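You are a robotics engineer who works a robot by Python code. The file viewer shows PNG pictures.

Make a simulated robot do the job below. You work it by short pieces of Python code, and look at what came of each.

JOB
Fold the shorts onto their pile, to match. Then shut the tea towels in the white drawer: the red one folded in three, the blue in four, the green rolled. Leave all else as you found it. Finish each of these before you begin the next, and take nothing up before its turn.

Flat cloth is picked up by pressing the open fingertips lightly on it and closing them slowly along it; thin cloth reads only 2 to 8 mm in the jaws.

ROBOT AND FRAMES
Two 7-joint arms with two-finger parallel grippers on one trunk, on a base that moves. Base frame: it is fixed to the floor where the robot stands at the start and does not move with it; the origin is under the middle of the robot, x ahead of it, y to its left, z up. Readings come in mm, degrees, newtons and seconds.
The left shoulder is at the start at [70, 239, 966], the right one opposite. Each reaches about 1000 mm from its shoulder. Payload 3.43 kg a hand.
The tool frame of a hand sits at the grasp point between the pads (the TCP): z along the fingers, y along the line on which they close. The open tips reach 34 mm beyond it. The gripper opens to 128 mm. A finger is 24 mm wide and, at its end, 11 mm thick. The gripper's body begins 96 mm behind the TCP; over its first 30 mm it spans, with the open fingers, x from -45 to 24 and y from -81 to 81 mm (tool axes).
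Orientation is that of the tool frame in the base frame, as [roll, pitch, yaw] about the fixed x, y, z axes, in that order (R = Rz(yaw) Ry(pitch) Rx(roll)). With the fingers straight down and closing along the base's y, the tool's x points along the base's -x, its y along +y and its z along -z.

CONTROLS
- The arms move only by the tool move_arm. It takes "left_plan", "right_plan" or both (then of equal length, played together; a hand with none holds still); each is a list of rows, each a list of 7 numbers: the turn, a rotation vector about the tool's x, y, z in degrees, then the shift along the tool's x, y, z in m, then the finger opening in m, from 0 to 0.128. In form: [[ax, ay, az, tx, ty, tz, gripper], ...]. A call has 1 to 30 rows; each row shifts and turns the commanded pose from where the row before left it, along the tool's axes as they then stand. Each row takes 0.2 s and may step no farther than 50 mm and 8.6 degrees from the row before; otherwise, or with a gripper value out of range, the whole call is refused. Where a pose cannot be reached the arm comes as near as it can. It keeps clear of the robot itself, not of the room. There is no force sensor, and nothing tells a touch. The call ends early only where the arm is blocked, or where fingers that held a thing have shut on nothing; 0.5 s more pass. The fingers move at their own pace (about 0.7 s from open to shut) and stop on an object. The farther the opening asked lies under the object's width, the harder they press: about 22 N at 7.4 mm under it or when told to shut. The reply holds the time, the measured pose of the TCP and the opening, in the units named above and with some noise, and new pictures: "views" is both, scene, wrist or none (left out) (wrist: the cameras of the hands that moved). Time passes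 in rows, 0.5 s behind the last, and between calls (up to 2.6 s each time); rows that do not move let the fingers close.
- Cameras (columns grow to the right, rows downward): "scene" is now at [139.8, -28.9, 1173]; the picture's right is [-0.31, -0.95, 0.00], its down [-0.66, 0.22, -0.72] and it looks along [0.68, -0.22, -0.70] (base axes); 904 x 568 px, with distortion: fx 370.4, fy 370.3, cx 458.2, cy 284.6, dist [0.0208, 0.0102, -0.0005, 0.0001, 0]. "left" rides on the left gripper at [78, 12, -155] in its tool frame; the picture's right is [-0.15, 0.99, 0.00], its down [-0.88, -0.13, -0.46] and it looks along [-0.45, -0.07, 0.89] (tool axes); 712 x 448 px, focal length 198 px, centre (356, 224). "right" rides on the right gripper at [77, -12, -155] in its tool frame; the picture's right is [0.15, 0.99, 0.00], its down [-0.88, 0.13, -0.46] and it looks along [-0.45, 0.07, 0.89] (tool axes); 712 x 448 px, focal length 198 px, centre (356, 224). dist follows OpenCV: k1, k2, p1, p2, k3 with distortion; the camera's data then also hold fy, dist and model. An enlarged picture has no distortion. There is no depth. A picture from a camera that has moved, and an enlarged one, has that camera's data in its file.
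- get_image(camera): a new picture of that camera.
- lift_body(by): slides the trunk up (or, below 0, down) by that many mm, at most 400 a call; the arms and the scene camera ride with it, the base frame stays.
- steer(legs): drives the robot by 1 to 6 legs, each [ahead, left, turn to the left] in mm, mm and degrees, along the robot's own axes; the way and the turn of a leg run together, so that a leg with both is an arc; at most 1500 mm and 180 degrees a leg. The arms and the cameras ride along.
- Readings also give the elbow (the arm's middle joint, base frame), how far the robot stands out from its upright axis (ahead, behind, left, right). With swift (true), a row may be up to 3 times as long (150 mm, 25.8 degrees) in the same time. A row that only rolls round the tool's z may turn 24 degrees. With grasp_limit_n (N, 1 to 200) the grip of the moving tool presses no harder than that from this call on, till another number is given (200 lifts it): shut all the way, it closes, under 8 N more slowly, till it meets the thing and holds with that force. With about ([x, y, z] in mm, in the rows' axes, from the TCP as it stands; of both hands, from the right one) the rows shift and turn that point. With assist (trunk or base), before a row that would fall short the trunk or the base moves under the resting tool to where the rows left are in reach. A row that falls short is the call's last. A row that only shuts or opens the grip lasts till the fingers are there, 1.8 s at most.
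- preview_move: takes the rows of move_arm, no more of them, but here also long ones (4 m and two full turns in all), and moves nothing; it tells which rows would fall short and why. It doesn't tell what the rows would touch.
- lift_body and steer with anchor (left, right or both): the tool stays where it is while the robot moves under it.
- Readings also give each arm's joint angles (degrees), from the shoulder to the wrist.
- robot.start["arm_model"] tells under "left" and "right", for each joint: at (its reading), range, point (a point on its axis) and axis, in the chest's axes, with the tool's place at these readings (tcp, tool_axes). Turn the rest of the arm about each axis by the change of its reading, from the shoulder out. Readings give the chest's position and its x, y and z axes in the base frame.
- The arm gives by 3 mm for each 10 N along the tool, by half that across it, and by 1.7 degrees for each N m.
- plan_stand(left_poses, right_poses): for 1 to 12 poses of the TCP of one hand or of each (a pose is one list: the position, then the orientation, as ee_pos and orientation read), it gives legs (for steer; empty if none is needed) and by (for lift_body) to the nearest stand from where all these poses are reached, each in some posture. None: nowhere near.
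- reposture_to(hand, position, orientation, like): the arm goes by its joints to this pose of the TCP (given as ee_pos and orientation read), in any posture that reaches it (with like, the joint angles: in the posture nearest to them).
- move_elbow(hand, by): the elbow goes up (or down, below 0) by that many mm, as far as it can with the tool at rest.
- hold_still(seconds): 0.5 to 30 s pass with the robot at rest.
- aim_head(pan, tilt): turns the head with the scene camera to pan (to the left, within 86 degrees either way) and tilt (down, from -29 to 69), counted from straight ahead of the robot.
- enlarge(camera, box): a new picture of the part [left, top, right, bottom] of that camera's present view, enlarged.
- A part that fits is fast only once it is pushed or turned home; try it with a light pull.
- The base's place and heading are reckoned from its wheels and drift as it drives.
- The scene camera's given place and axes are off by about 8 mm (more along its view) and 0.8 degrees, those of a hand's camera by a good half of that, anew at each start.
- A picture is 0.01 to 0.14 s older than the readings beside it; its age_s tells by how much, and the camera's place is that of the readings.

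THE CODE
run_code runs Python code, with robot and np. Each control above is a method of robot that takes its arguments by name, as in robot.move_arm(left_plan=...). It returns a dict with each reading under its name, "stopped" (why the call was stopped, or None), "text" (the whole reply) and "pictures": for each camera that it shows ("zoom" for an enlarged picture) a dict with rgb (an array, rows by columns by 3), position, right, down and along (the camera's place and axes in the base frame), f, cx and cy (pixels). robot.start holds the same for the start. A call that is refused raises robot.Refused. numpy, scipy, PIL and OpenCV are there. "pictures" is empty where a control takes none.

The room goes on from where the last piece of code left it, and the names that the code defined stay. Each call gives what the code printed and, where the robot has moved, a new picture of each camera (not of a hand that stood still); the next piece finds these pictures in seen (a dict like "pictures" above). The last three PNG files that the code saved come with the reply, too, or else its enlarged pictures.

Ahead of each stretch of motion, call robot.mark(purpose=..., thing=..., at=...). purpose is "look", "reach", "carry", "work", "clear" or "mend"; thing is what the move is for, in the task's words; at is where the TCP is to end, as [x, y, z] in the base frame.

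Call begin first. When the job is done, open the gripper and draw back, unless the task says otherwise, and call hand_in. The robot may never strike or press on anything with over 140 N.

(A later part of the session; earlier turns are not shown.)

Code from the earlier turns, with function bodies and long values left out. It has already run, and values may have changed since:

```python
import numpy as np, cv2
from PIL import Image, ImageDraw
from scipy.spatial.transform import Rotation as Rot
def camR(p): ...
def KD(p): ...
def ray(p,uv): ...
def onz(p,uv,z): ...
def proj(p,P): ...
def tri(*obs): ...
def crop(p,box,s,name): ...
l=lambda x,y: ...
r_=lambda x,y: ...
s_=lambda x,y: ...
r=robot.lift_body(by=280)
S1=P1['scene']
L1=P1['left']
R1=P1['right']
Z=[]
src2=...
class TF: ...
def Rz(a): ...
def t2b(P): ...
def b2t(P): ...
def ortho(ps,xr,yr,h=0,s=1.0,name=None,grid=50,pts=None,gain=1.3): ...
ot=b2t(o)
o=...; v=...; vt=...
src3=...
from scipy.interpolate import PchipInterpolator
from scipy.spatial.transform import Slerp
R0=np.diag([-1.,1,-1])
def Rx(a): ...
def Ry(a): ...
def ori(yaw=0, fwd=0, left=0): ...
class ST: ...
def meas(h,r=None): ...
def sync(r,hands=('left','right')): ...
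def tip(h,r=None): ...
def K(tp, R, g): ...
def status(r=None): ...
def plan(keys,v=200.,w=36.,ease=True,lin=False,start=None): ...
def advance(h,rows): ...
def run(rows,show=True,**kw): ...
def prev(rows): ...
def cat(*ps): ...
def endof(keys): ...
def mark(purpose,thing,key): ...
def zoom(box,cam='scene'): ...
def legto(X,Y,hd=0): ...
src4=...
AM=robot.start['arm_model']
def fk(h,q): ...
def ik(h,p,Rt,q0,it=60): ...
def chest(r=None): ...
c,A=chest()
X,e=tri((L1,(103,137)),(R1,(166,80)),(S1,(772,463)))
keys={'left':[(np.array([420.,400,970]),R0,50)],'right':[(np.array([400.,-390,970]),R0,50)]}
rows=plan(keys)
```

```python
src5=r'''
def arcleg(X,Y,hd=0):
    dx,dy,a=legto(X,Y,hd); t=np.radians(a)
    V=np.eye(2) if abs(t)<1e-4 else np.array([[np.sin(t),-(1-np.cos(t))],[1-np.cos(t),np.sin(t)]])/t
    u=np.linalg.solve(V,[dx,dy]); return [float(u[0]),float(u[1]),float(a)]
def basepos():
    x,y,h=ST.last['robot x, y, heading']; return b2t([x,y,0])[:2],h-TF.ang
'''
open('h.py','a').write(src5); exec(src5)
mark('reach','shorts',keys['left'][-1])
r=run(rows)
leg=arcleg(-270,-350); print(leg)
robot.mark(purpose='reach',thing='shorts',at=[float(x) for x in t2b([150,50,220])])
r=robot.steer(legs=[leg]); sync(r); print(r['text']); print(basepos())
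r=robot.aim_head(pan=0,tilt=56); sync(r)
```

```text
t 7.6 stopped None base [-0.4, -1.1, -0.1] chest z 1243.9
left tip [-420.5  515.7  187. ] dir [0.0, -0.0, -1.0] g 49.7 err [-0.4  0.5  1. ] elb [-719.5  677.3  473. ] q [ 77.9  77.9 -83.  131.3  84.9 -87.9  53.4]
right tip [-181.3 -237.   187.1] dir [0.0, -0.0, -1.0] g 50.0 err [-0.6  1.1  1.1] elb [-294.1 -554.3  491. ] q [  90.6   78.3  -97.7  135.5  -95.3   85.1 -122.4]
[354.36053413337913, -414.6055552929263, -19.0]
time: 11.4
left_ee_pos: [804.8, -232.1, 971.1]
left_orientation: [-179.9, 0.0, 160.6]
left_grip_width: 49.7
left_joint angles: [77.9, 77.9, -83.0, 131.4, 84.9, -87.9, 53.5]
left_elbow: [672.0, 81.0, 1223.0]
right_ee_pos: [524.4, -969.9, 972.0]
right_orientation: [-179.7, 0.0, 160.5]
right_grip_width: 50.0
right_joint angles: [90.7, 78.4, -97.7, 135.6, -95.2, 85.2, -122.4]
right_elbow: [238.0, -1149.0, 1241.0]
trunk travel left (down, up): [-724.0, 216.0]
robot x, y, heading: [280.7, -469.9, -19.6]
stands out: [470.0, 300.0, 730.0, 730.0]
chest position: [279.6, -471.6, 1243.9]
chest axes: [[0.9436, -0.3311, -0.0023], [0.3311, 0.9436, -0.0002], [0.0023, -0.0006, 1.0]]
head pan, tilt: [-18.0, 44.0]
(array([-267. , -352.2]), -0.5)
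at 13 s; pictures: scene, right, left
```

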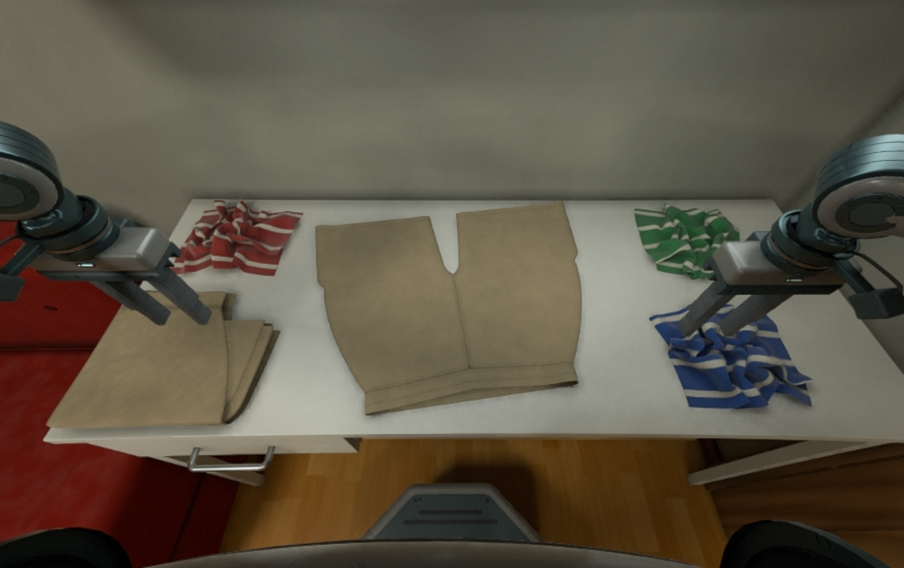

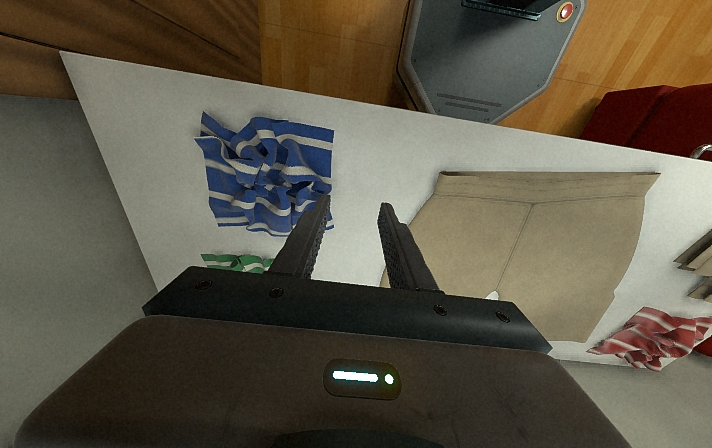

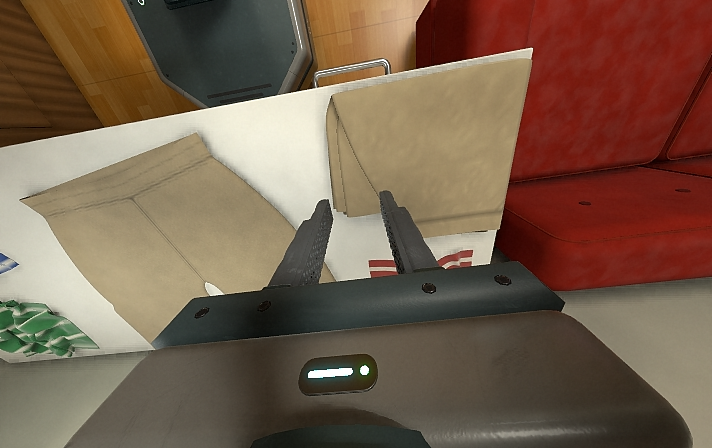

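```python
P2=dict(seen); print({k:(v['position'],v['age_s']) for k,v in P2.items()})
def tipcorners(h,r=None):
    r=r or ST.last; p,R=meas(h,r); g=r[h+'_grip_width']
    return np.array([p+R@np.array([sx*12,sy*(g/2+t),34]) for sy in(-1,1) for t in (0,11) for sx in(-1,1)])
def overlay(p,pts,name,col=(255,0,255)):
    im=Image.fromarray(p['rgb']);d=ImageDraw.Draw(im)
    for i,(u,v) in enumerate(proj(p,pts)): d.ellipse([u-2,v-2,u+2,v+2],fill=col); d.text((u+3,v),str(i),fill=(255,255,0))
    im.save(name)
zl=zoom([100,250,250,344]); zr=zoom([650,265,800,359])
overlay(zl,tipcorners('left'),'a.png'); overlay(zr,tipcorners('right'),'b.png')
zh=zoom([290,170,430,258],'left'); overlay(zh,tipcorners('left'),'c.png')
```

```text
{'scene': (array([ 400. , -514.2, 1433.8]), 0.021), 'right': (array([ 447. , -954.4, 1127.1]), 0.042), 'left': (array([ 735.7, -195.6, 1127.4]), 0.039)}
at 13 s; pictures: a.png, b.png, c.png
```

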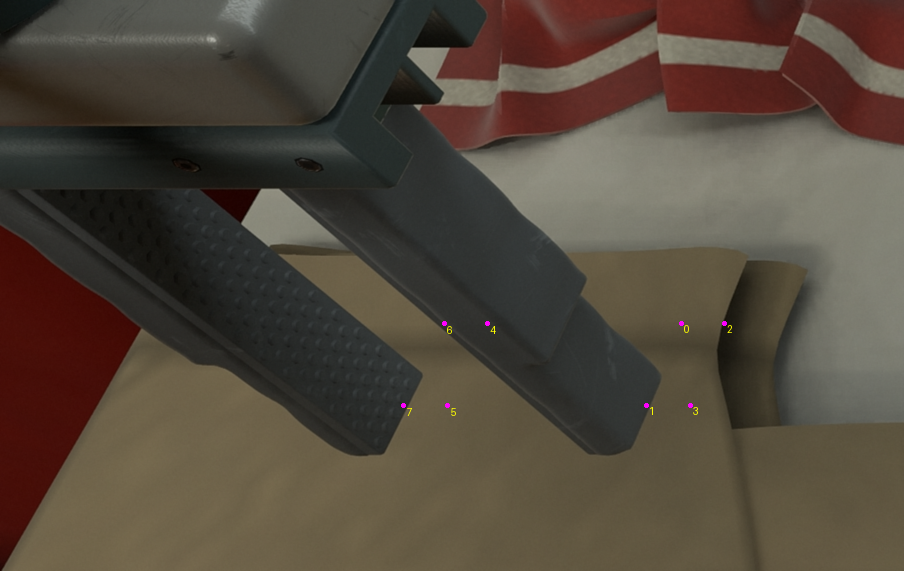

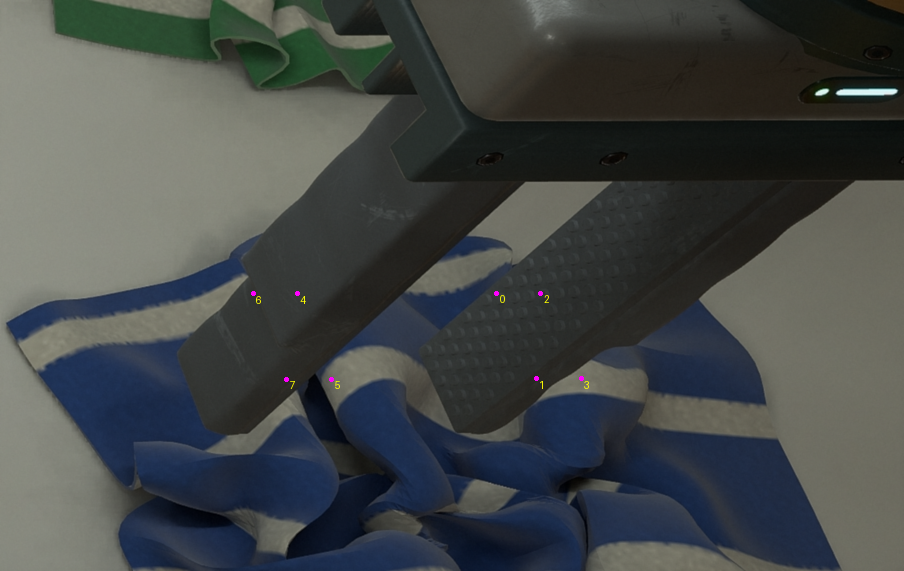

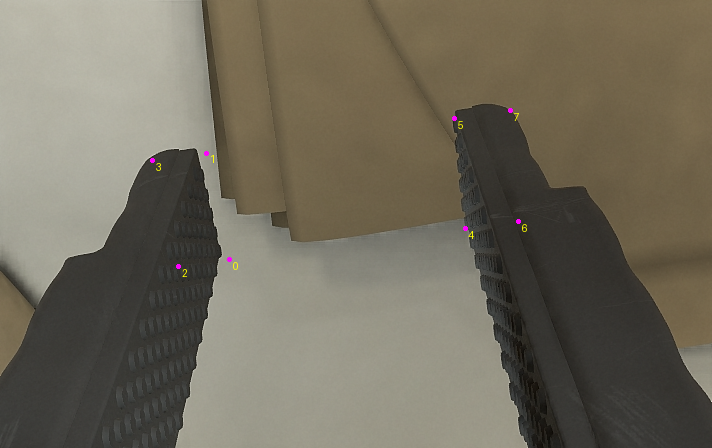

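```python
src6=r'''
def zoomat(cam,p,tp,half):
    u,v=proj(p,t2b(tp))[0]; H,W=p['rgb'].shape[:2]
    hw=half; hh=half*H/W
    u=np.clip(u,hw,W-hw); v=np.clip(v,hh,H-hh)
    return zoom([u-hw,v-hh,u+hw,v+hh],cam)
def patch(p,c,half,s=3,h=0): return ortho(p,(c[0]-half,c[0]+half),(c[1]-half,c[1]+half),h=h,s=s,grid=0)
def match(pa,pb,c,half=25,srch=45,s=3,h=0):
    A=patch(pa,c,half,s,h).astype(np.float32);B=patch(pb,c,half+srch,s,h).astype(np.float32)
    m=cv2.matchTemplate(B,A,cv2.TM_CCOEFF_NORMED); _,mx,_,loc=cv2.minMaxLoc(m)
    d=np.array([srch-loc[1]/s,srch-loc[0]/s])
    b=B[loc[1]:loc[1]+A.shape[0],loc[0]:loc[0]+A.shape[1]]
    return np.array(c[:2])+d,mx,np.vstack([A,b]).astype(np.uint8)
'''
open('h.py','a').write(src6); exec(src6)
S2=P2['scene']
ZS=[zoom([x,y,x+300,y+188]) for x in (20,300,600) for y in (180,290)]
ortho([S2]+ZS,(-100,650),(-1200,400),s=0.95,name='a.png',grid=100)
ortho([P2['left']],(-100,650),(-1200,400),s=0.95,name='b.png',grid=100)
ortho([P2['right']],(-100,650),(-1200,400),s=0.95,name='c.png',grid=100)
```

```text
at 13 s; pictures: a.png, b.png, c.png
```

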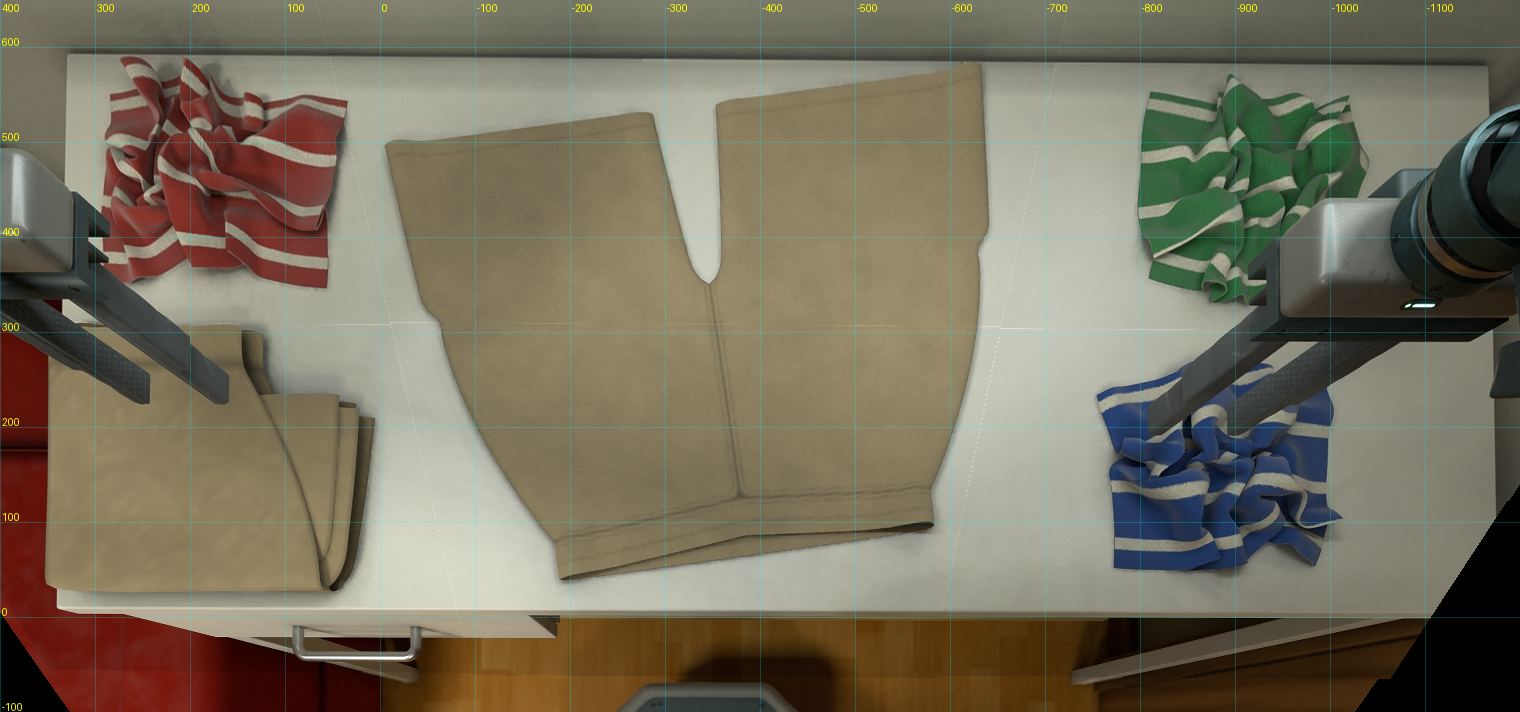

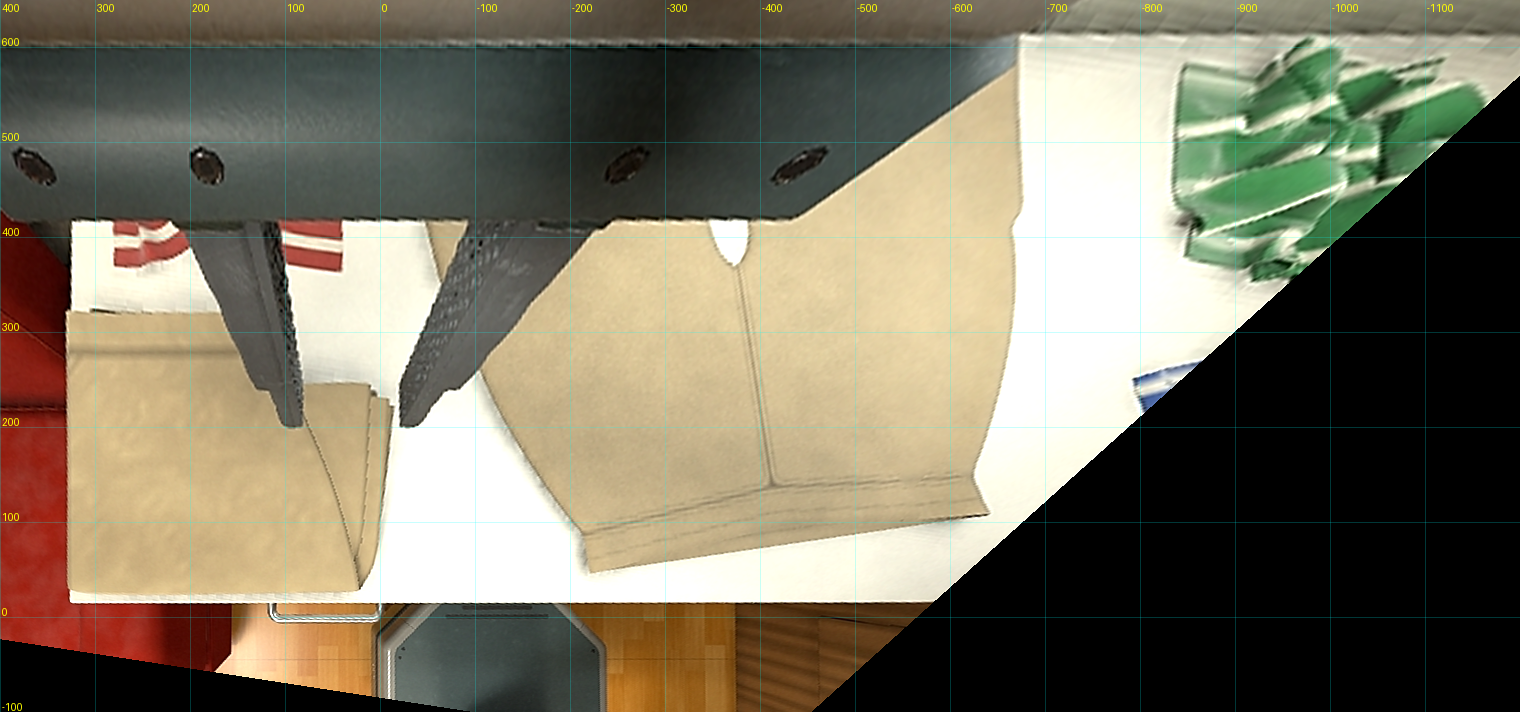

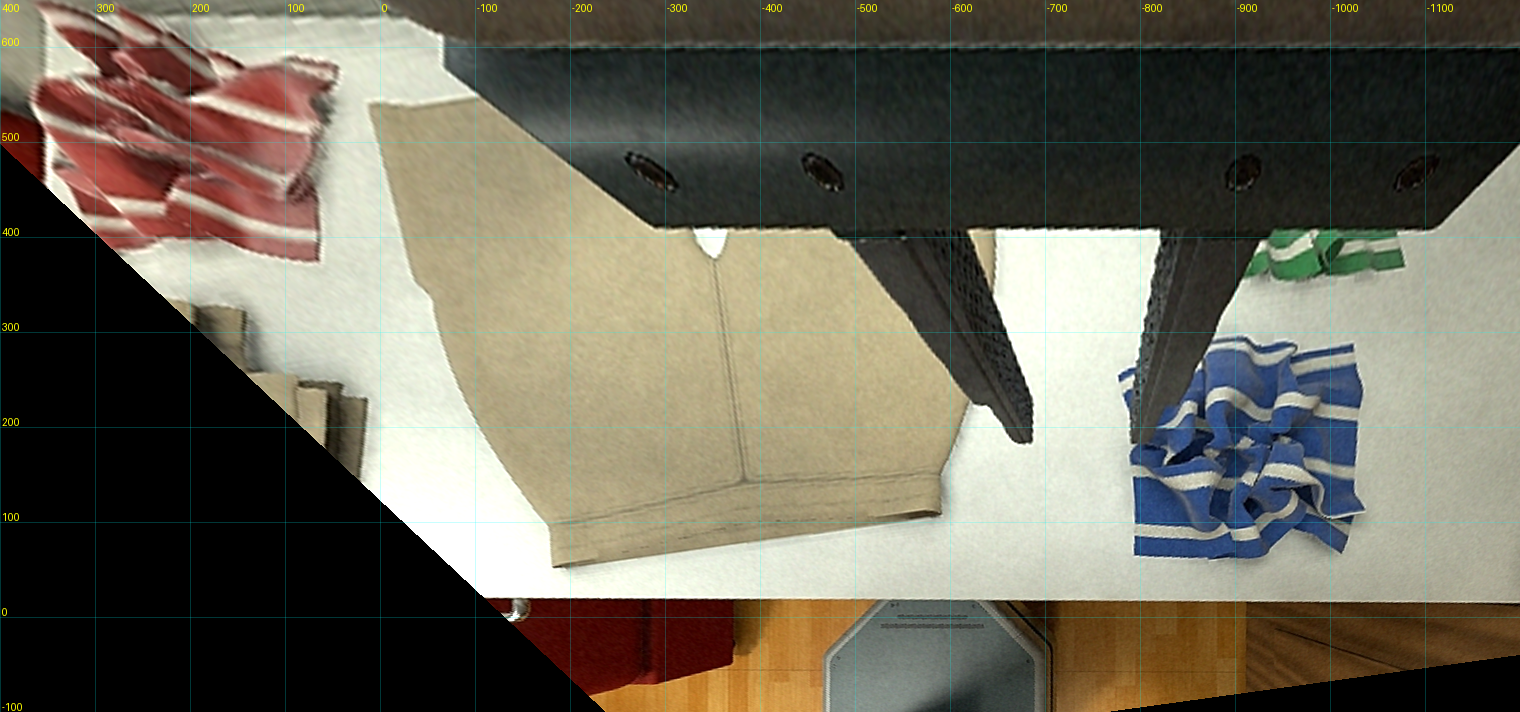

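```python
F={'A':{'scene':(347,57),'left':(365,41),'right':(375,65)},
'B':{'scene':(351,-346),'left':(370,-372),'right':(377,-352)},
'C':{'scene':(128,-379),'left':(139,-411),'right':(143,-383)},
'D':{'scene':(242,-755),'left':(250,-793),'right':(255,-778)},
'E':{'scene':(52,-772),'right':(66,-794)},
'F':{'scene':(552,-812),'left':(582,-845)},
'G':{'scene':(497,-5),'right':(542,12)},
'I':{'scene':(10,340),'left':(16,325)},
'J':{'scene':(55,-985),'right':(68,-1015)}}
ZF={};M=Image.new('RGB',(160*9,160*3))
for i,(k,f) in enumerate(F.items()):
    for j,c in enumerate(('scene','left','right')):
        if c in f:
            z=zoomat(c,P2[c],[*f[c],0],70); ZF[k,c]=z
            im=Image.fromarray(patch(z,f[c],20,4)); d=ImageDraw.Draw(im); d.line([(76,80),(84,80)],fill='magenta');d.line([(80,76),(80,84)],fill='magenta'); d.text((2,2),k+c,fill='yellow')
            M.paste(im,(160*i,160*j))
M.save('a.png')
zh2=zoom([290,170,430,258],'right'); overlay(zh2,tipcorners('right'),'b.png')
```

```text
at 13 s; pictures: a.png, b.png
```

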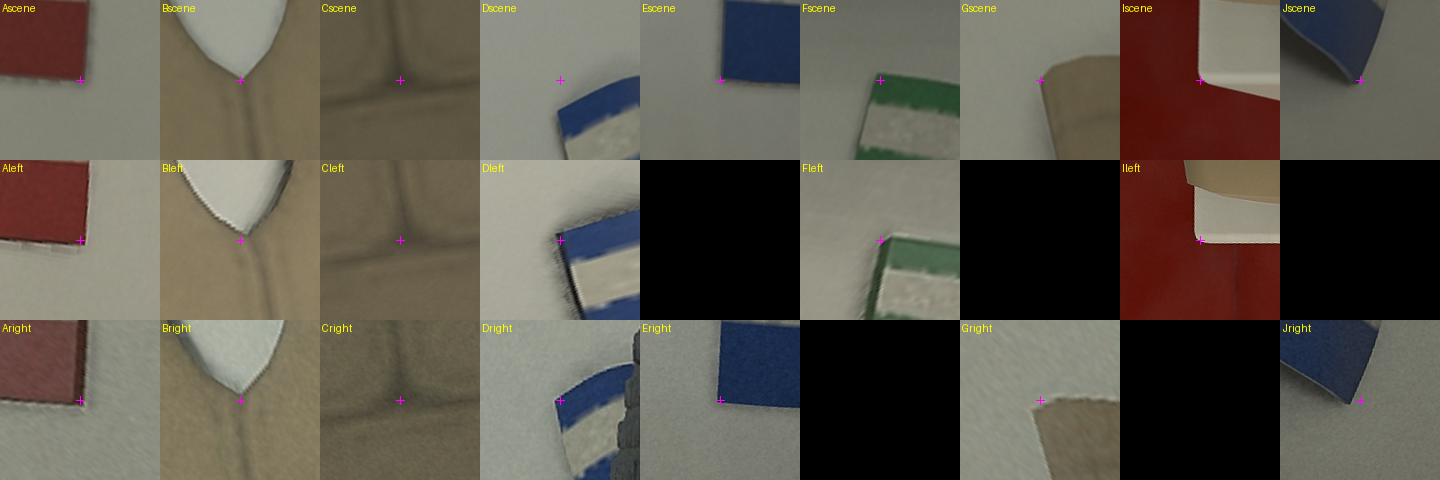

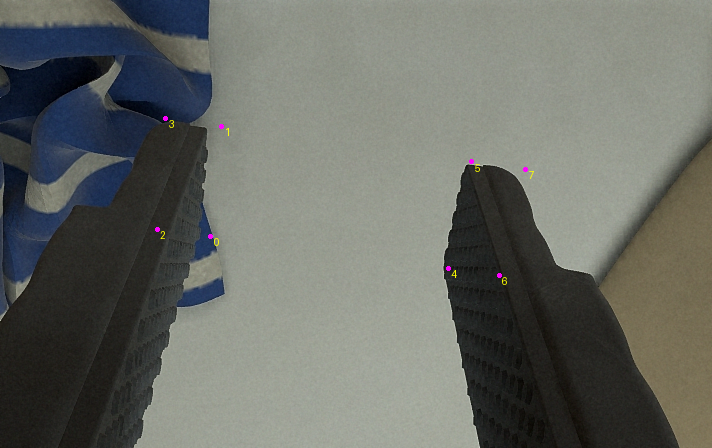

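```python
from scipy.optimize import least_squares
px={('A','scene'):(85,80),('A','left'):(85,243),('A','right'):(78,403),
('B','scene'):(243,77),('B','left'):(246,234),('B','right'):(240,393),
('C','scene'):(402,86),('C','left'):(409,250),('C','right'):(400,411),
('D','scene'):(558,112),('D','left'):(558,234),('D','right'):(555,401),
('E','scene'):(723,79),('E','right'):(717,403),('F','scene'):(877,73),('F','left'):(890,236),
('G','scene'):(1041,79),('G','right'):(1032,410),('I','scene'):(1199,76),('I','left'):(1195,241),('J','scene'):(1355,85),('J','right'):(1351,404)}
names=list(F);cams=['scene','left','right']
obs=[]
for (k,c),(u,v) in px.items():
    i=names.index(k);j=cams.index(c); X=F[k][c][0]-(v-160*j-80)/4; Y=F[k][c][1]-(u-160*i-80)/4
    d=t2b([X,Y,0])-P2[c]['position']; obs.append((k,c,camR(P2[c]).T@(d/np.linalg.norm(d))))
r2=ST.last
tips=[('scene',zl,'left',-1,1,0,(422,375)),('scene',zl,'left',1,1,0,(384,453)),('scene',zl,'left',-1,-1,1,(661,377)),('scene',zl,'left',1,-1,1,(630,449)),
('scene',zr,'right',-1,-1,0,(420,352)),('scene',zr,'right',1,-1,0,(455,431)),('scene',zr,'right',-1,1,1,(177,355)),('scene',zr,'right',1,1,1,(206,429)),
('left',zh,'left',1,1,0,(456,109)),('left',zh,'left',1,-1,0,(196,149)),('right',zh2,'right',1,-1,0,(206,128)),('right',zh2,'right',1,1,0,(467,165))]
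hp={'A':(2,1.5),'B':(3,2),'C':(5,3),'D':(5,5),'E':(2,1.5),'F':(3,3),'G':(4,3),'I':(0,.7),'J':(3,3)}
def res(x):
    out=[];C={}
    for j,c in enumerate(cams):
        R=camR(P2[c]); C[c]=(P2[c]['position']+R@x[6*j+3:6*j+6],R@Rot.from_rotvec(np.radians(x[6*j:6*j+3])).as_matrix())
        s=(.55,5.5) if j==0 else (.3,3)
        out+=list(x[6*j:6*j+3]/s[0])+list(x[6*j+3:6*j+6]/np.array([s[1],s[1],s[1]*1.4]))
    z0,e,w,th=x[18:22]; out+=[e/1.,(w-11.5)/.7,(th-9)/2]
    def rr(c,P,v,sig):
        d=C[c][1].T@(P-C[c][0]); return list((d-v*(d@v))/sig)
    for i,k in enumerate(names): out.append((x[22+3*i+2]-hp[k][0])/hp[k][1])
    for k,c,v in obs:
        i=names.index(k); P=t2b(x[22+3*i:25+3*i]+[0,0,z0]); out+=rr(c,P,v,1.0)
    for c,z,h,sx,sy,o,uv in tips:
        p,R=meas(h,r2); P=p+R@np.array([sx*w,sy*(r2[h+'_grip_width']/2+e+o*th),34]); v=camR(z).T@ray(z,uv)[1]
        out+=rr(c,P,v,1.2 if c=='scene' else .5)
    return np.array(out)
x0=np.concatenate([np.zeros(18),[5,0,12,9],np.concatenate([[*F[k]['scene'],0] for k in names])])
so=least_squares(res,x0); x=so.x; sd=np.sqrt(np.diag(np.linalg.inv(so.jac.T@so.jac)))
np.set_printoptions(precision=2)
print(so.cost,len(so.fun));print(x[:18].reshape(3,6));print(sd[:18].reshape(3,6));print(x[18:22],sd[18:22]);print(x[22:].reshape(-1,3)); print(np.abs(so.fun).max())
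np.set_printoptions(precision=1)
```

```text
11.884391119564624 132
[[ 0.94  0.37 -0.15 12.29 -4.11 -4.83]
 [-0.3  -0.28  0.13  1.97  0.97  1.89]
 [ 0.29 -0.06 -0.17  2.14  1.3   0.91]]
[[0.21 0.19 0.05 2.83 2.2  1.08]
 [0.2  0.14 0.09 0.64 0.92 1.69]
 [0.21 0.15 0.11 0.67 0.95 1.72]]
[ 7.92  0.98 11.05  9.58] [1.89 0.3  0.36 1.02]
[[  360.78    39.1      1.45]
 [  366.07  -364.37     2.8 ]
 [  136.03  -396.85     6.15]
 [  247.57  -774.39     3.41]
 [   64.27  -791.19     2.21]
 [  575.61  -836.38     2.5 ]
 [  511.97   -22.33     5.51]
 [   22.53   319.01     0.06]
 [   66.25 -1004.87     2.12]]
2.2347340085105145
at 13 s; pictures: none, as the robot has not moved
```

```python
CAL={c:x[6*j:6*j+6].copy() for j,c in enumerate(cams)}
src7=r'''
def fix(p,c):
    if p.get('fixed'): return p
    q=dict(p);R=camR(p);k=CAL[c]; q['position']=np.array(p['position'])+R@k[3:]
    R=R@Rot.from_rotvec(np.radians(k[:3])).as_matrix(); q['right'],q['down'],q['along']=R.T; q['fixed']=True; return q
def zoom(box,cam='scene'):
    return fix(robot.enlarge(camera=cam,box=[int(b) for b in box])['pictures']['zoom'],cam)
def shot(cam='scene'):
    return fix(robot.get_image(camera=cam)['pictures'][cam],cam)
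def view(xr,yr,s=1.5,name='a.png',h=0,cam='scene',grid=50,pts=None,gain=1.3):
    p=shot(cam); H,W=p['rgb'].shape[:2]
    uv=proj(p,t2b([[x,y,h] for x in xr for y in yr])); lo=np.maximum(uv.min(0)-3,0); hi=np.minimum(uv.max(0)+3,[W,H])
    bw=max(W/6,min(W/1.5,W/(s*2.0))); bh=bw*H/W; zs=[p]
    nx=int(np.ceil((hi[0]-lo[0])/(bw*.92)));ny=int(np.ceil((hi[1]-lo[1])/(bh*.92)))
    for i in range(nx):
        for j in range(ny):
            u=min(lo[0]+i*bw*.92,W-bw);v=min(lo[1]+j*bh*.92,H-bh); zs.append(zoom([u,v,u+bw,v+bh],cam))
    ortho(zs,xr,yr,h=h,s=s,name=name,grid=grid,pts=pts,gain=gain); return zs
'''
open('h.py','a').write(src7); exec(src7)
TF.z=758.
zs=view((-60,660),(-1230,400),s=0.95,grid=100)
```

```text
at 13 s; pictures: a.png
```

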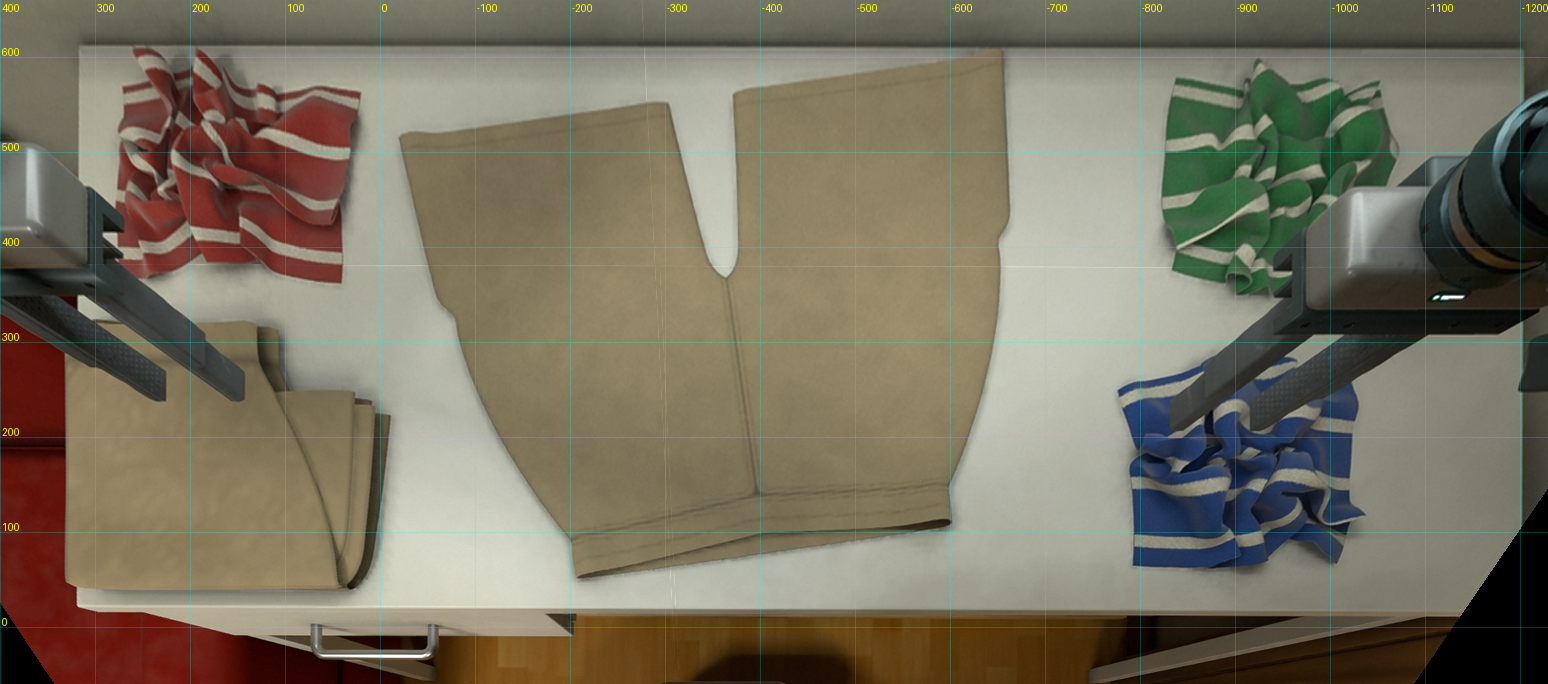

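```python
c0=t2b([22.5,319,0]); TF.ang-=0.2; TF.o=(c0-Rz(TF.ang)@np.array([0,320,0]))[:2]; print(TF.ang,TF.o,basepos())
zs=view((-20,610),(-700,20),s=1.6,h=3)
pa=zoom([30,270,300,440]); pb=zoom([290,30,560,260],'left')
Image.fromarray(pa['rgb']).save('b.png');Image.fromarray(pb['rgb']).save('c.png')
```

```text
-19.3 [ 668.1 -232.4] (array([-287.1, -352.2]), -0.3000000000000007)
at 13 s; pictures: a.png, b.png, c.png
```

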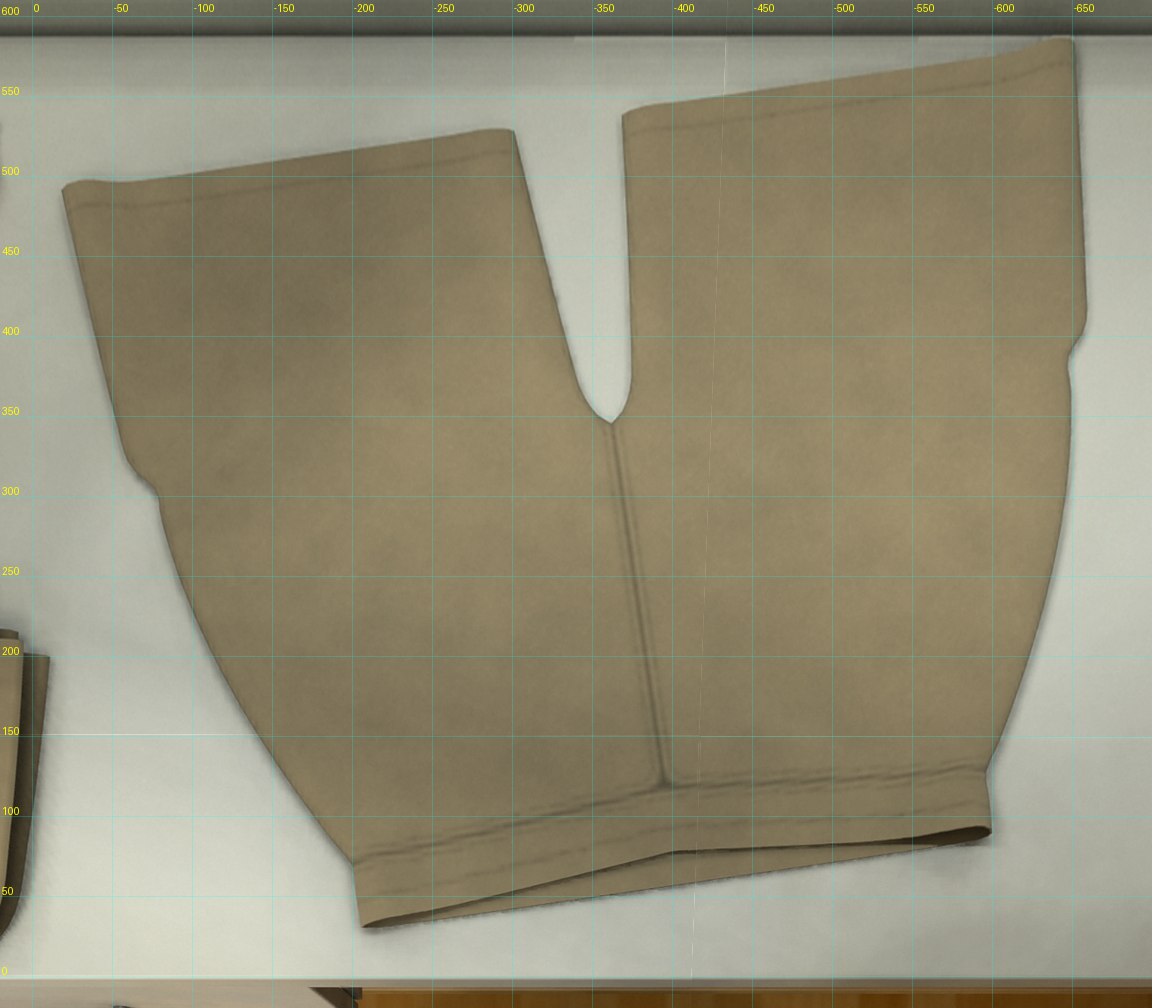

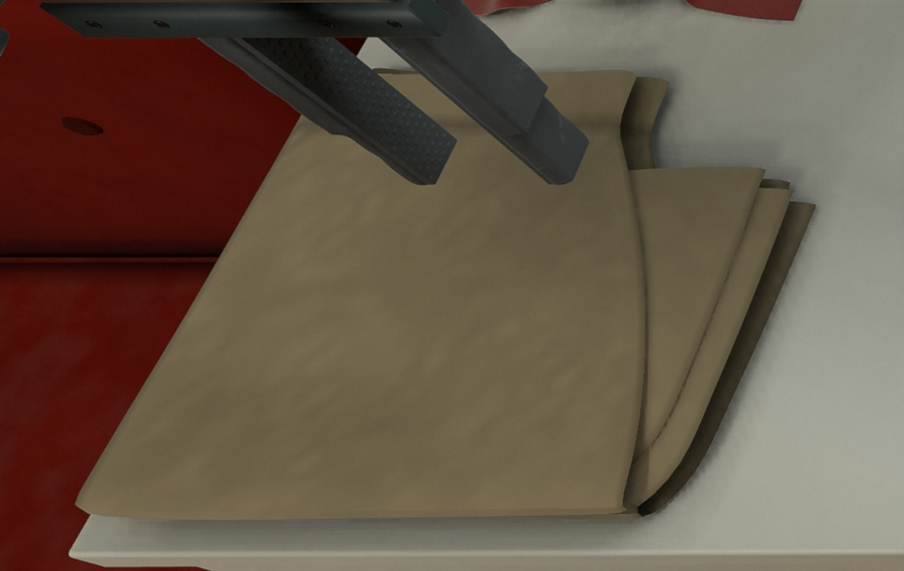

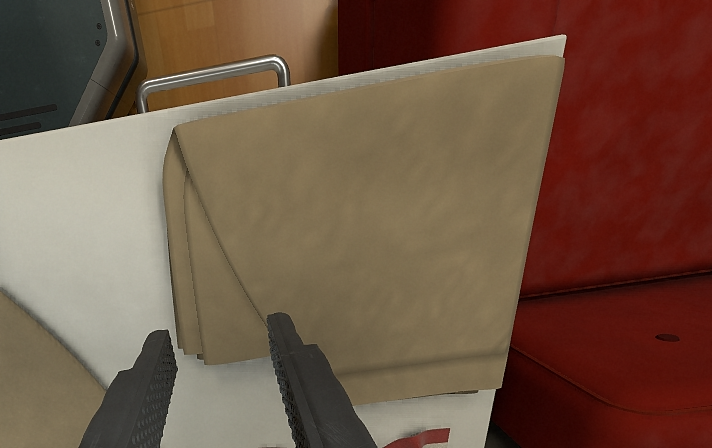

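```python
for a,b in [((764,169),(204,364)),((77,503),(563,58)),((815,204),(184,354)),((624,508),(175,130)),((790,188),(196,357))]:
    X,e=tri((pa,a),(pb,b)); print(b2t(X),e)
for h in (25,30,35): print(h,b2t(onz(pa,(636,71),TF.z+h)),b2t(onz(pb,(502,388),TF.z+h)))
# fold line of shorts
O=np.array([57.,-402]); ax=np.array([535-57.,-335+402]); ax/=np.linalg.norm(ax); lf=np.array([-ax[1],ax[0]]); print(np.degrees(np.arctan2(ax[1],ax[0])))
for q in [(31,-206),(88,-599),(492,-19),(582,-651),(120,-394),(346,-362),(530,-301),(538,-369),(70,-201),(128,-597)]:
    d=np.array(q)-O; print(q,d@ax,d@lf)
```

```text
[211.7  14.6  25.1] [0.4, 0.4]
[ 16.8 297.8  32.1] [0.1, 0.1]
[206.6  -7.1  -2.9] [2.8, 2.8]
[15.9 27.1 26.1] [0.8, 0.8]
[209.9   5.7   6.8] [0.6, 0.6]
25 [282.7 115.4  25. ] [282.3 307.4  25. ]
30 [279.3 111.7  30. ] [278.9 303.8  30. ]
35 [275.9 108.   35. ] [275.6 300.2  35. ]
7.979015093570161
(31, -206) 1.4585451016448006 197.7115895596069
(88, -599) 3.354239374379163 -199.39596053636433
(492, -19) 483.9531375544183 318.90964339642386
(582, -651) 485.3536723395204 -319.46488499761824
(120, -394) 63.50057864405273 -0.822503416694583
(346, -362) 291.7545998633864 -0.503446675709788
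(530, -301) 482.44072573026955 34.36489716048622
(538, -369) 480.9241703120821 -34.08727635988906
(70, -201) 40.77503713845356 197.24957882428475
(128, -597) 43.244619185556694 -202.96773859777858
at 13 s; pictures: none, as the robot has not moved
```

```python
S2f=fix(S2,'scene');R2f=fix(P2['right'],'right');L2f=fix(P2['left'],'left')
for p,uv in [(R2f,(260,2)),(R2f,(262,80)),(S2f,(700,445)),(S2f,(727,533)),(L2f,(40,10)),(L2f,(100,125))]: print(b2t(onz(p,uv,0)))
src8=r'''
def simarm(h,ks,X,Y,hd,zc,q0=None,n=4,verbose=True):
    A=Rz(TF.ang+hd); c=t2b([X,Y,0]); c[2]=zc
    q=np.array(q0 if q0 is not None else ST.last[h+'_joint angles']); x,R,_,_=fk(h,q); out=[]
    for k in ks:
        p=A.T@(k[0]-c);Rt=A.T@k[1]; sl=Slerp([0,1],Rot.from_matrix([R,Rt]))
        for s in np.linspace(0,1,n+1)[1:]: q,e=ik(h,x+(p-x)*s,sl(s).as_matrix(),q)
        x,R=p,Rt; pts=b2t(fk(h,q)[2]@A.T+c); out.append(pts)
        if verbose: print(h,'tip',b2t(k[0]+34*k[1][:,2]).round(),'err %.0f'%e,'q',q.round(),'elb',pts[3].round(),'wr',pts[5].round())
    return out
def segd(a,b):
    A=np.concatenate([np.linspace(a[i],a[j],8) for i,j in((1,3),(3,5),(5,6))]);B=np.concatenate([np.linspace(b[i],b[j],8) for i,j in((1,3),(3,5),(5,6))])
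    return np.linalg.norm(A[:,None]-B[None],axis=2).min()
'''
open('h.py','a').write(src8); exec(src8)
def sh(a,l,z): return np.array([*(O+a*ax+l*lf),z])
yw=8
KL=[K(sh(438,277,60),ori(yw),56),K(sh(438,277,0),ori(yw),56),K(sh(438,170,120),ori(yw,5),0),K(sh(438,0,150),ori(yw,10),0),K(sh(438,-170,100),ori(yw,17,10),0),K(sh(438,-255,12),ori(yw,22,20),0)]
KR=[K(sh(22,162,60),ori(yw),56),K(sh(22,162,0),ori(yw),56),K(sh(22,100,75),ori(yw),0),K(sh(22,0,100),ori(yw),0),K(sh(22,-90,70),ori(yw,0,15),0),K(sh(22,-135,12),ori(yw,0,30),0)]
for st in [(-262,-500,0,1244),(-262,-470,-10,1244)]:
    a=simarm('left',KL,*st);b=simarm('right',KR,*st);print([round(segd(i,j)) for i,j in zip(a,b)])
```

```text
[ -351.9 -1215.1  -758. ]
[  -86.7 -1224.2  -758. ]
[  139.8 -1251.3  -758. ]
[ -117.9 -1232.2  -758. ]
[ -549.3 -1178.9  -758. ]
[ -129.4 -1248.   -758. ]
left tip [452. -67.  60.] err 0 q [ 74.  43. -85.  61.  83. -79.  26.] elb [129.   7. 397.] wr [452. -67. 330.]
left tip [452. -67.   0.] err 0 q [ 69.  40. -86.  55.  82. -74.  24.] elb [133. -10. 367.] wr [452. -67. 270.]
left tip [ 467. -173.  120.] err 0 q [ 79.  39. -85.  74.  79. -82.  43.] elb [150. -13. 420.] wr [ 444. -176.  389.]
left tip [ 491. -341.  150.] err 0 q [ 81.  25. -86.  75.  74. -83.  59.] elb [ 203. -111.  429.] wr [ 444. -348.  416.]
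left tip [ 514. -510.  100.] err 0 q [ 79.  -3. -93.  50.  64. -83.  66.] elb [ 223. -316.  408.] wr [ 444. -567.  354.]
left tip [ 526. -594.   12.] err 35 q [ 67. -21. -84.  24.  38. -76.  64.] elb [ 165. -444.  342.] wr [ 411. -658.  254.]
right tip [  56. -239.   60.] err 0 q [  72.  -21. -101.   92. -107.   86.  -73.] elb [ 172. -555.  361.] wr [  56. -239.  330.]
right tip [  56. -239.    0.] err 0 q [  67.  -21. -106.   88. -111.   82.  -75.] elb [ 159. -556.  327.] wr [  56. -239.  270.]
right tip [  65. -300.   75.] err 0 q [  74.  -13. -100.  104. -107.   88.  -70.] elb [ 197. -611.  368.] wr [  65. -300.  345.]
right tip [  79. -399.  100.] err 0 q [  77.   -0.  -99.  119. -106.   89.  -68.] elb [ 221. -706.  386.] wr [  79. -399.  370.]
right tip [  91. -488.   70.] err 0 q [  71.   24. -100.  132. -117.   74.  -78.] elb [ 186. -884.  353.] wr [ 101. -557.  331.]
right tip [  98. -533.   12.] err 0 q [  62.   41. -102.  128. -122.   51.  -97.] elb [ 105. -996.  321.] wr [ 116. -666.  246.]
[181, 202, 217, 244, 258, 210]
left tip [452. -67.  60.] err 0 q [ 72.  58. -86.  74.  84. -77.  35.] elb [146.  52. 409.] wr [452. -67. 330.]
left tip [452. -67.   0.] err 0 q [ 67.  55. -87.  69.  83. -71.  33.] elb [151.  38. 382.] wr [452. -67. 270.]
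left tip [ 467. -173.  120.] err 0 q [ 77.  53. -85.  85.  79. -81.  51.] elb [174.  25. 427.] wr [ 444. -176.  389.]
left tip [ 491. -341.  150.] err 0 q [ 81.  37. -86.  85.  74. -84.  66.] elb [238. -80. 431.] wr [ 444. -348.  416.]
left tip [ 514. -510.  100.] err 0 q [ 79.   9. -92.  61.  64. -86.  75.] elb [ 265. -284.  408.] wr [ 444. -567.  354.]
left tip [ 526. -594.   12.] err 36 q [ 70. -21. -99.   4.  59. -74.  60.] elb [ 172. -489.  351.] wr [ 448. -652.  246.]
right tip [  56. -239.   60.] err 31 q [  49.  -21.  -87.   94. -126.  109.  -86.] elb [  86. -587.  237.] wr [  68. -260.  321.]
right tip [  56. -239.    0.] err 17 q [  39.  -21.  -86.   88. -139.  108.  -96.] elb [  38. -579.  188.] wr [  61. -250.  265.]
right tip [  65. -300.   75.] err 0 q [  50.  -17.  -84.  103. -126.  113.  -88.] elb [  93. -618.  232.] wr [  65. -300.  345.]
right tip [  79. -399.  100.] err 0 q [  56.   -5.  -82.  117. -118.  113.  -85.] elb [ 122. -713.  253.] wr [  79. -399.  370.]
right tip [  91. -488.   70.] err 0 q [  50.   18.  -76.  127. -119.   96.  -99.] elb [  63. -876.  225.] wr [ 101. -557.  331.]
right tip [  98. -533.   12.] err 0 q [  40.   34.  -71.  123. -116.   74. -121.] elb [ -31. -968.  207.] wr [ 116. -666.  246.]
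[216, 234, 221, 252, 290, 202]
at 13 s; pictures: none, as the robot has not moved
```

```python
simarm('left',KL[2:],-259,-550,0,1244);simarm('right',KR[2:],-259,-550,0,1244,q0=[74,-13,-100,104,-107,88,-70])
keys={'left':[K(sh(438,281,45),ori(yw+3),56)],'right':[K(sh(23,166,45),ori(yw),56)]}
keys={'left':[K([330,-20,130],ori(7),56)]+keys['left'],'right':[K([85,-400,120],ori(5),56)]+keys['right']}
rows=plan(keys,v=220); p=prev(rows)
if 'every row' in p['text']:
    mark('reach','shorts',keys['left'][-1]); r=run(rows)
```

```text
left tip [ 467. -173.  120.] err 0 q [ 78.  43. -84.  73.  79. -82.  38.] elb [136. -41. 420.] wr [ 444. -176.  389.]
left tip [ 491. -341.  150.] err 0 q [ 81.  30. -85.  77.  74. -83.  55.] elb [ 190. -125.  427.] wr [ 444. -348.  416.]
left tip [ 514. -510.  100.] err 0 q [ 79.   4. -92.  59.  62. -84.  67.] elb [ 229. -310.  404.] wr [ 444. -567.  354.]
left tip [ 526. -594.   12.] err 13 q [ 69. -21. -90.  19.  46. -76.  61.] elb [ 170. -494.  349.] wr [ 430. -686.  250.]
right tip [  65. -300.   75.] err 0 q [  73.  -19.  -99.   95. -106.   88.  -72.] elb [ 183. -616.  368.] wr [  65. -300.  345.]
right tip [  79. -399.  100.] err 0 q [  76.   -7.  -98.  112. -105.   89.  -69.] elb [ 216. -708.  383.] wr [  79. -399.  370.]
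right tip [  91. -488.   70.] err 0 q [  71.   17.  -99.  128. -117.   75.  -75.] elb [ 202. -880.  344.] wr [ 101. -557.  331.]
right tip [  98. -533.   12.] err 0 q [  61.   34. -101.  127. -125.   54.  -91.] elb [  133. -1000.   302.] wr [ 116. -666.  246.]
14 rows: every row is in reach
t 16.7 stopped None base [280.7, -469.9, -19.6] chest z 1244.6
left tip [451.5 -63.   44.8] dir [-0.0, 0.0, -1.0] g 55.6 err [-0.3 -0.1 -0.2] elb [146.9  79.4 379. ] q [ 73.2  31.3 -84.1  62.5  78.3 -80.6  42.3]
right tip [  56.7 -234.3   45.1] dir [-0.0, 0.0, -1.0] g 56.0 err [0.  0.1 0.1] elb [ 184.5 -545.3  352. ] q [  72.5   -2.2 -103.1  113.4 -111.3   86.1  -69.7]
at 17 s; pictures: scene, right, left
```

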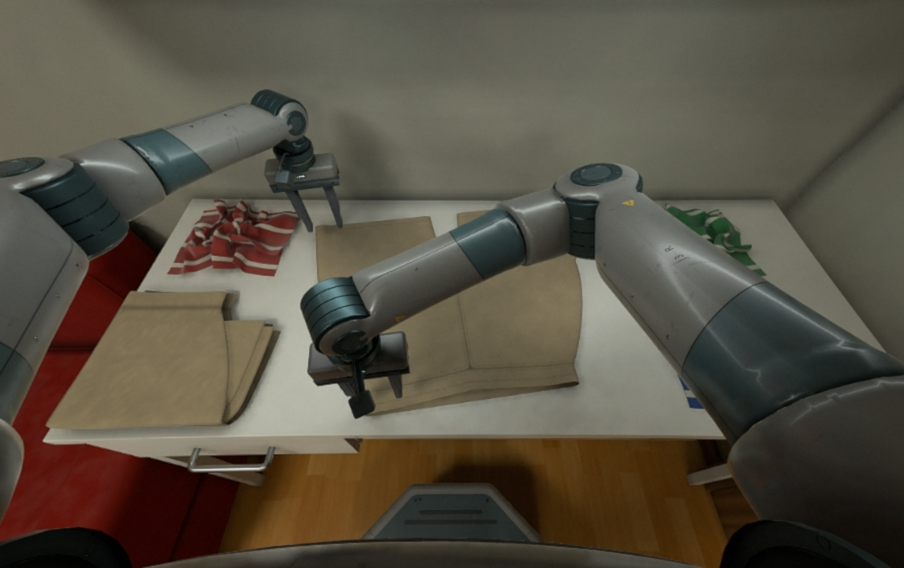

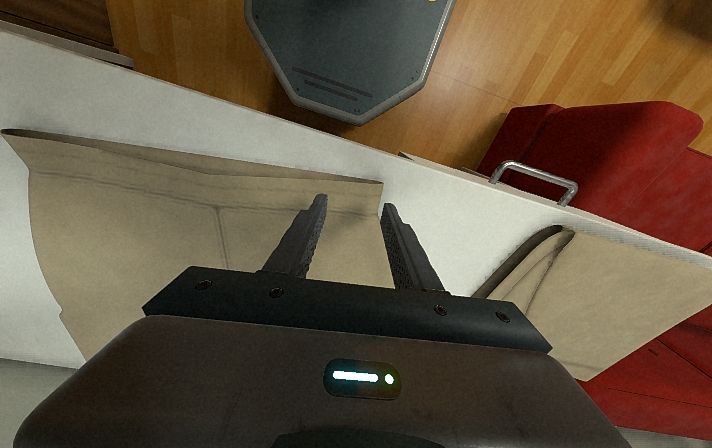

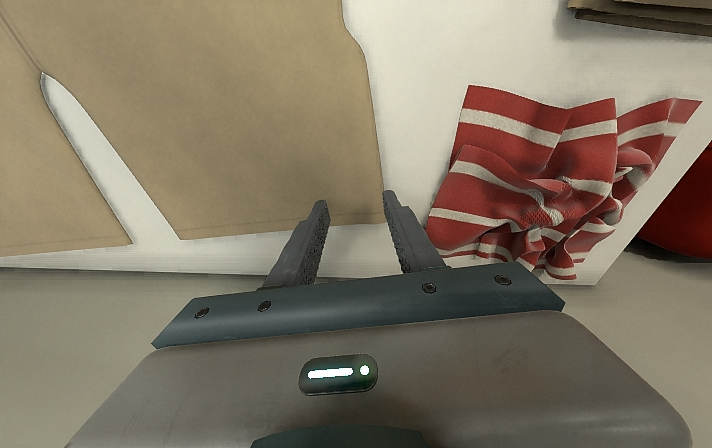

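```python
def foot(h,g=None):
    p,R=meas(h); g=g or ST.last[h+'_grip_width']
    return [b2t(p+R@np.array([sx*11,sy*(g/2+t),34])) for sy in(-1,1) for t in (1,11) for sx in(-1,1)]
view((300,600),(-220,120),s=2.2,name='a.png',cam='left',pts=foot('left'),gain=1.1,h=2)
view((-20,200),(-420,-100),s=2.2,name='b.png',cam='right',pts=foot('right'),gain=1.1,h=2);
```

```text
at 17 s; pictures: a.png, b.png
```

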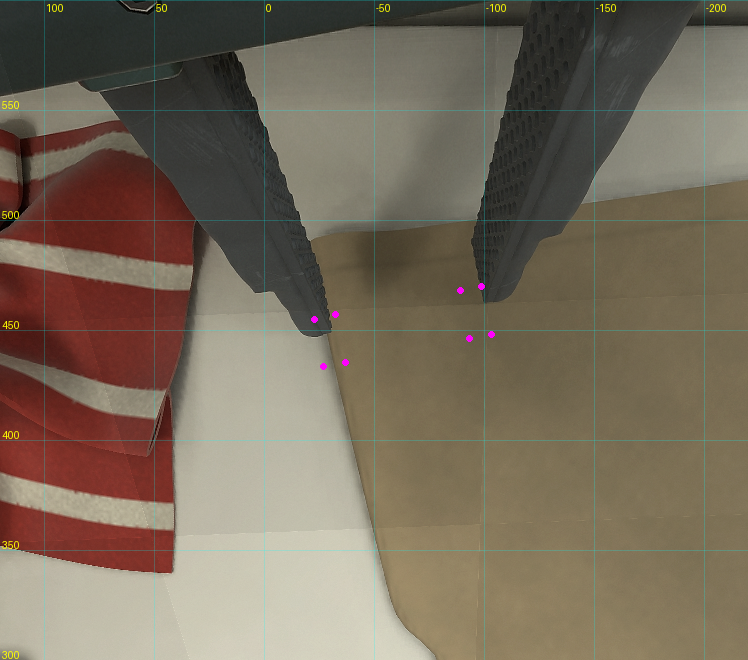

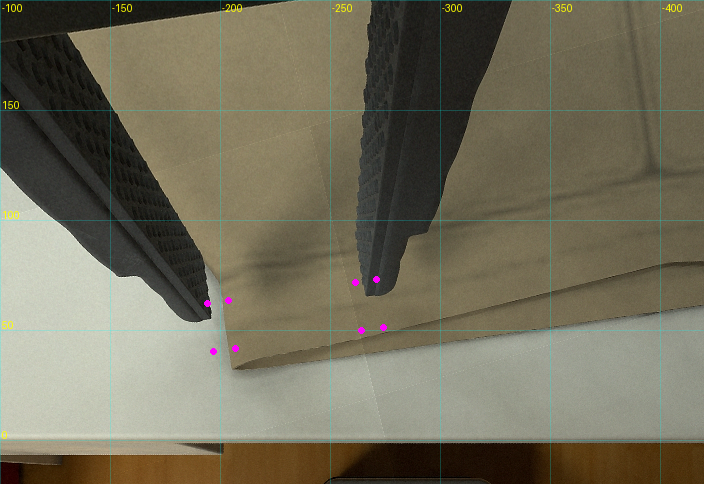

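```python
keys={'left':[K(sh(438,279,12),ori(yw+3),56),K(sh(438,279,0),ori(yw+3),56)],'right':[K(sh(27,164,12),ori(yw),56),K(sh(27,164,0),ori(yw),56)]}
mark('reach','shorts',keys['left'][-1]); r=run(plan(keys,v=[100,35]))
```

```text
t 18.1 stopped None base [280.7, -469.9, -19.6] chest z 1244.2
left tip [452.3 -65.2   3.7] dir [0.0, -0.0, -1.0] g 56.0 err [ 0.1 -0.3  3.7] elb [148.4  66.2 361. ] q [ 70.8  29.3 -86.   57.9  78.4 -76.3  40.3]
right tip [  61.1 -236.4    4.8] dir [0.0, -0.0, -1.0] g 56.0 err [-0.2 -0.4  4.8] elb [ 176.9 -547.9  330. ] q [  69.7   -1.9 -106.2  109.8 -114.8   83.5  -71.9]
at 18 s; pictures: scene, right, left
```

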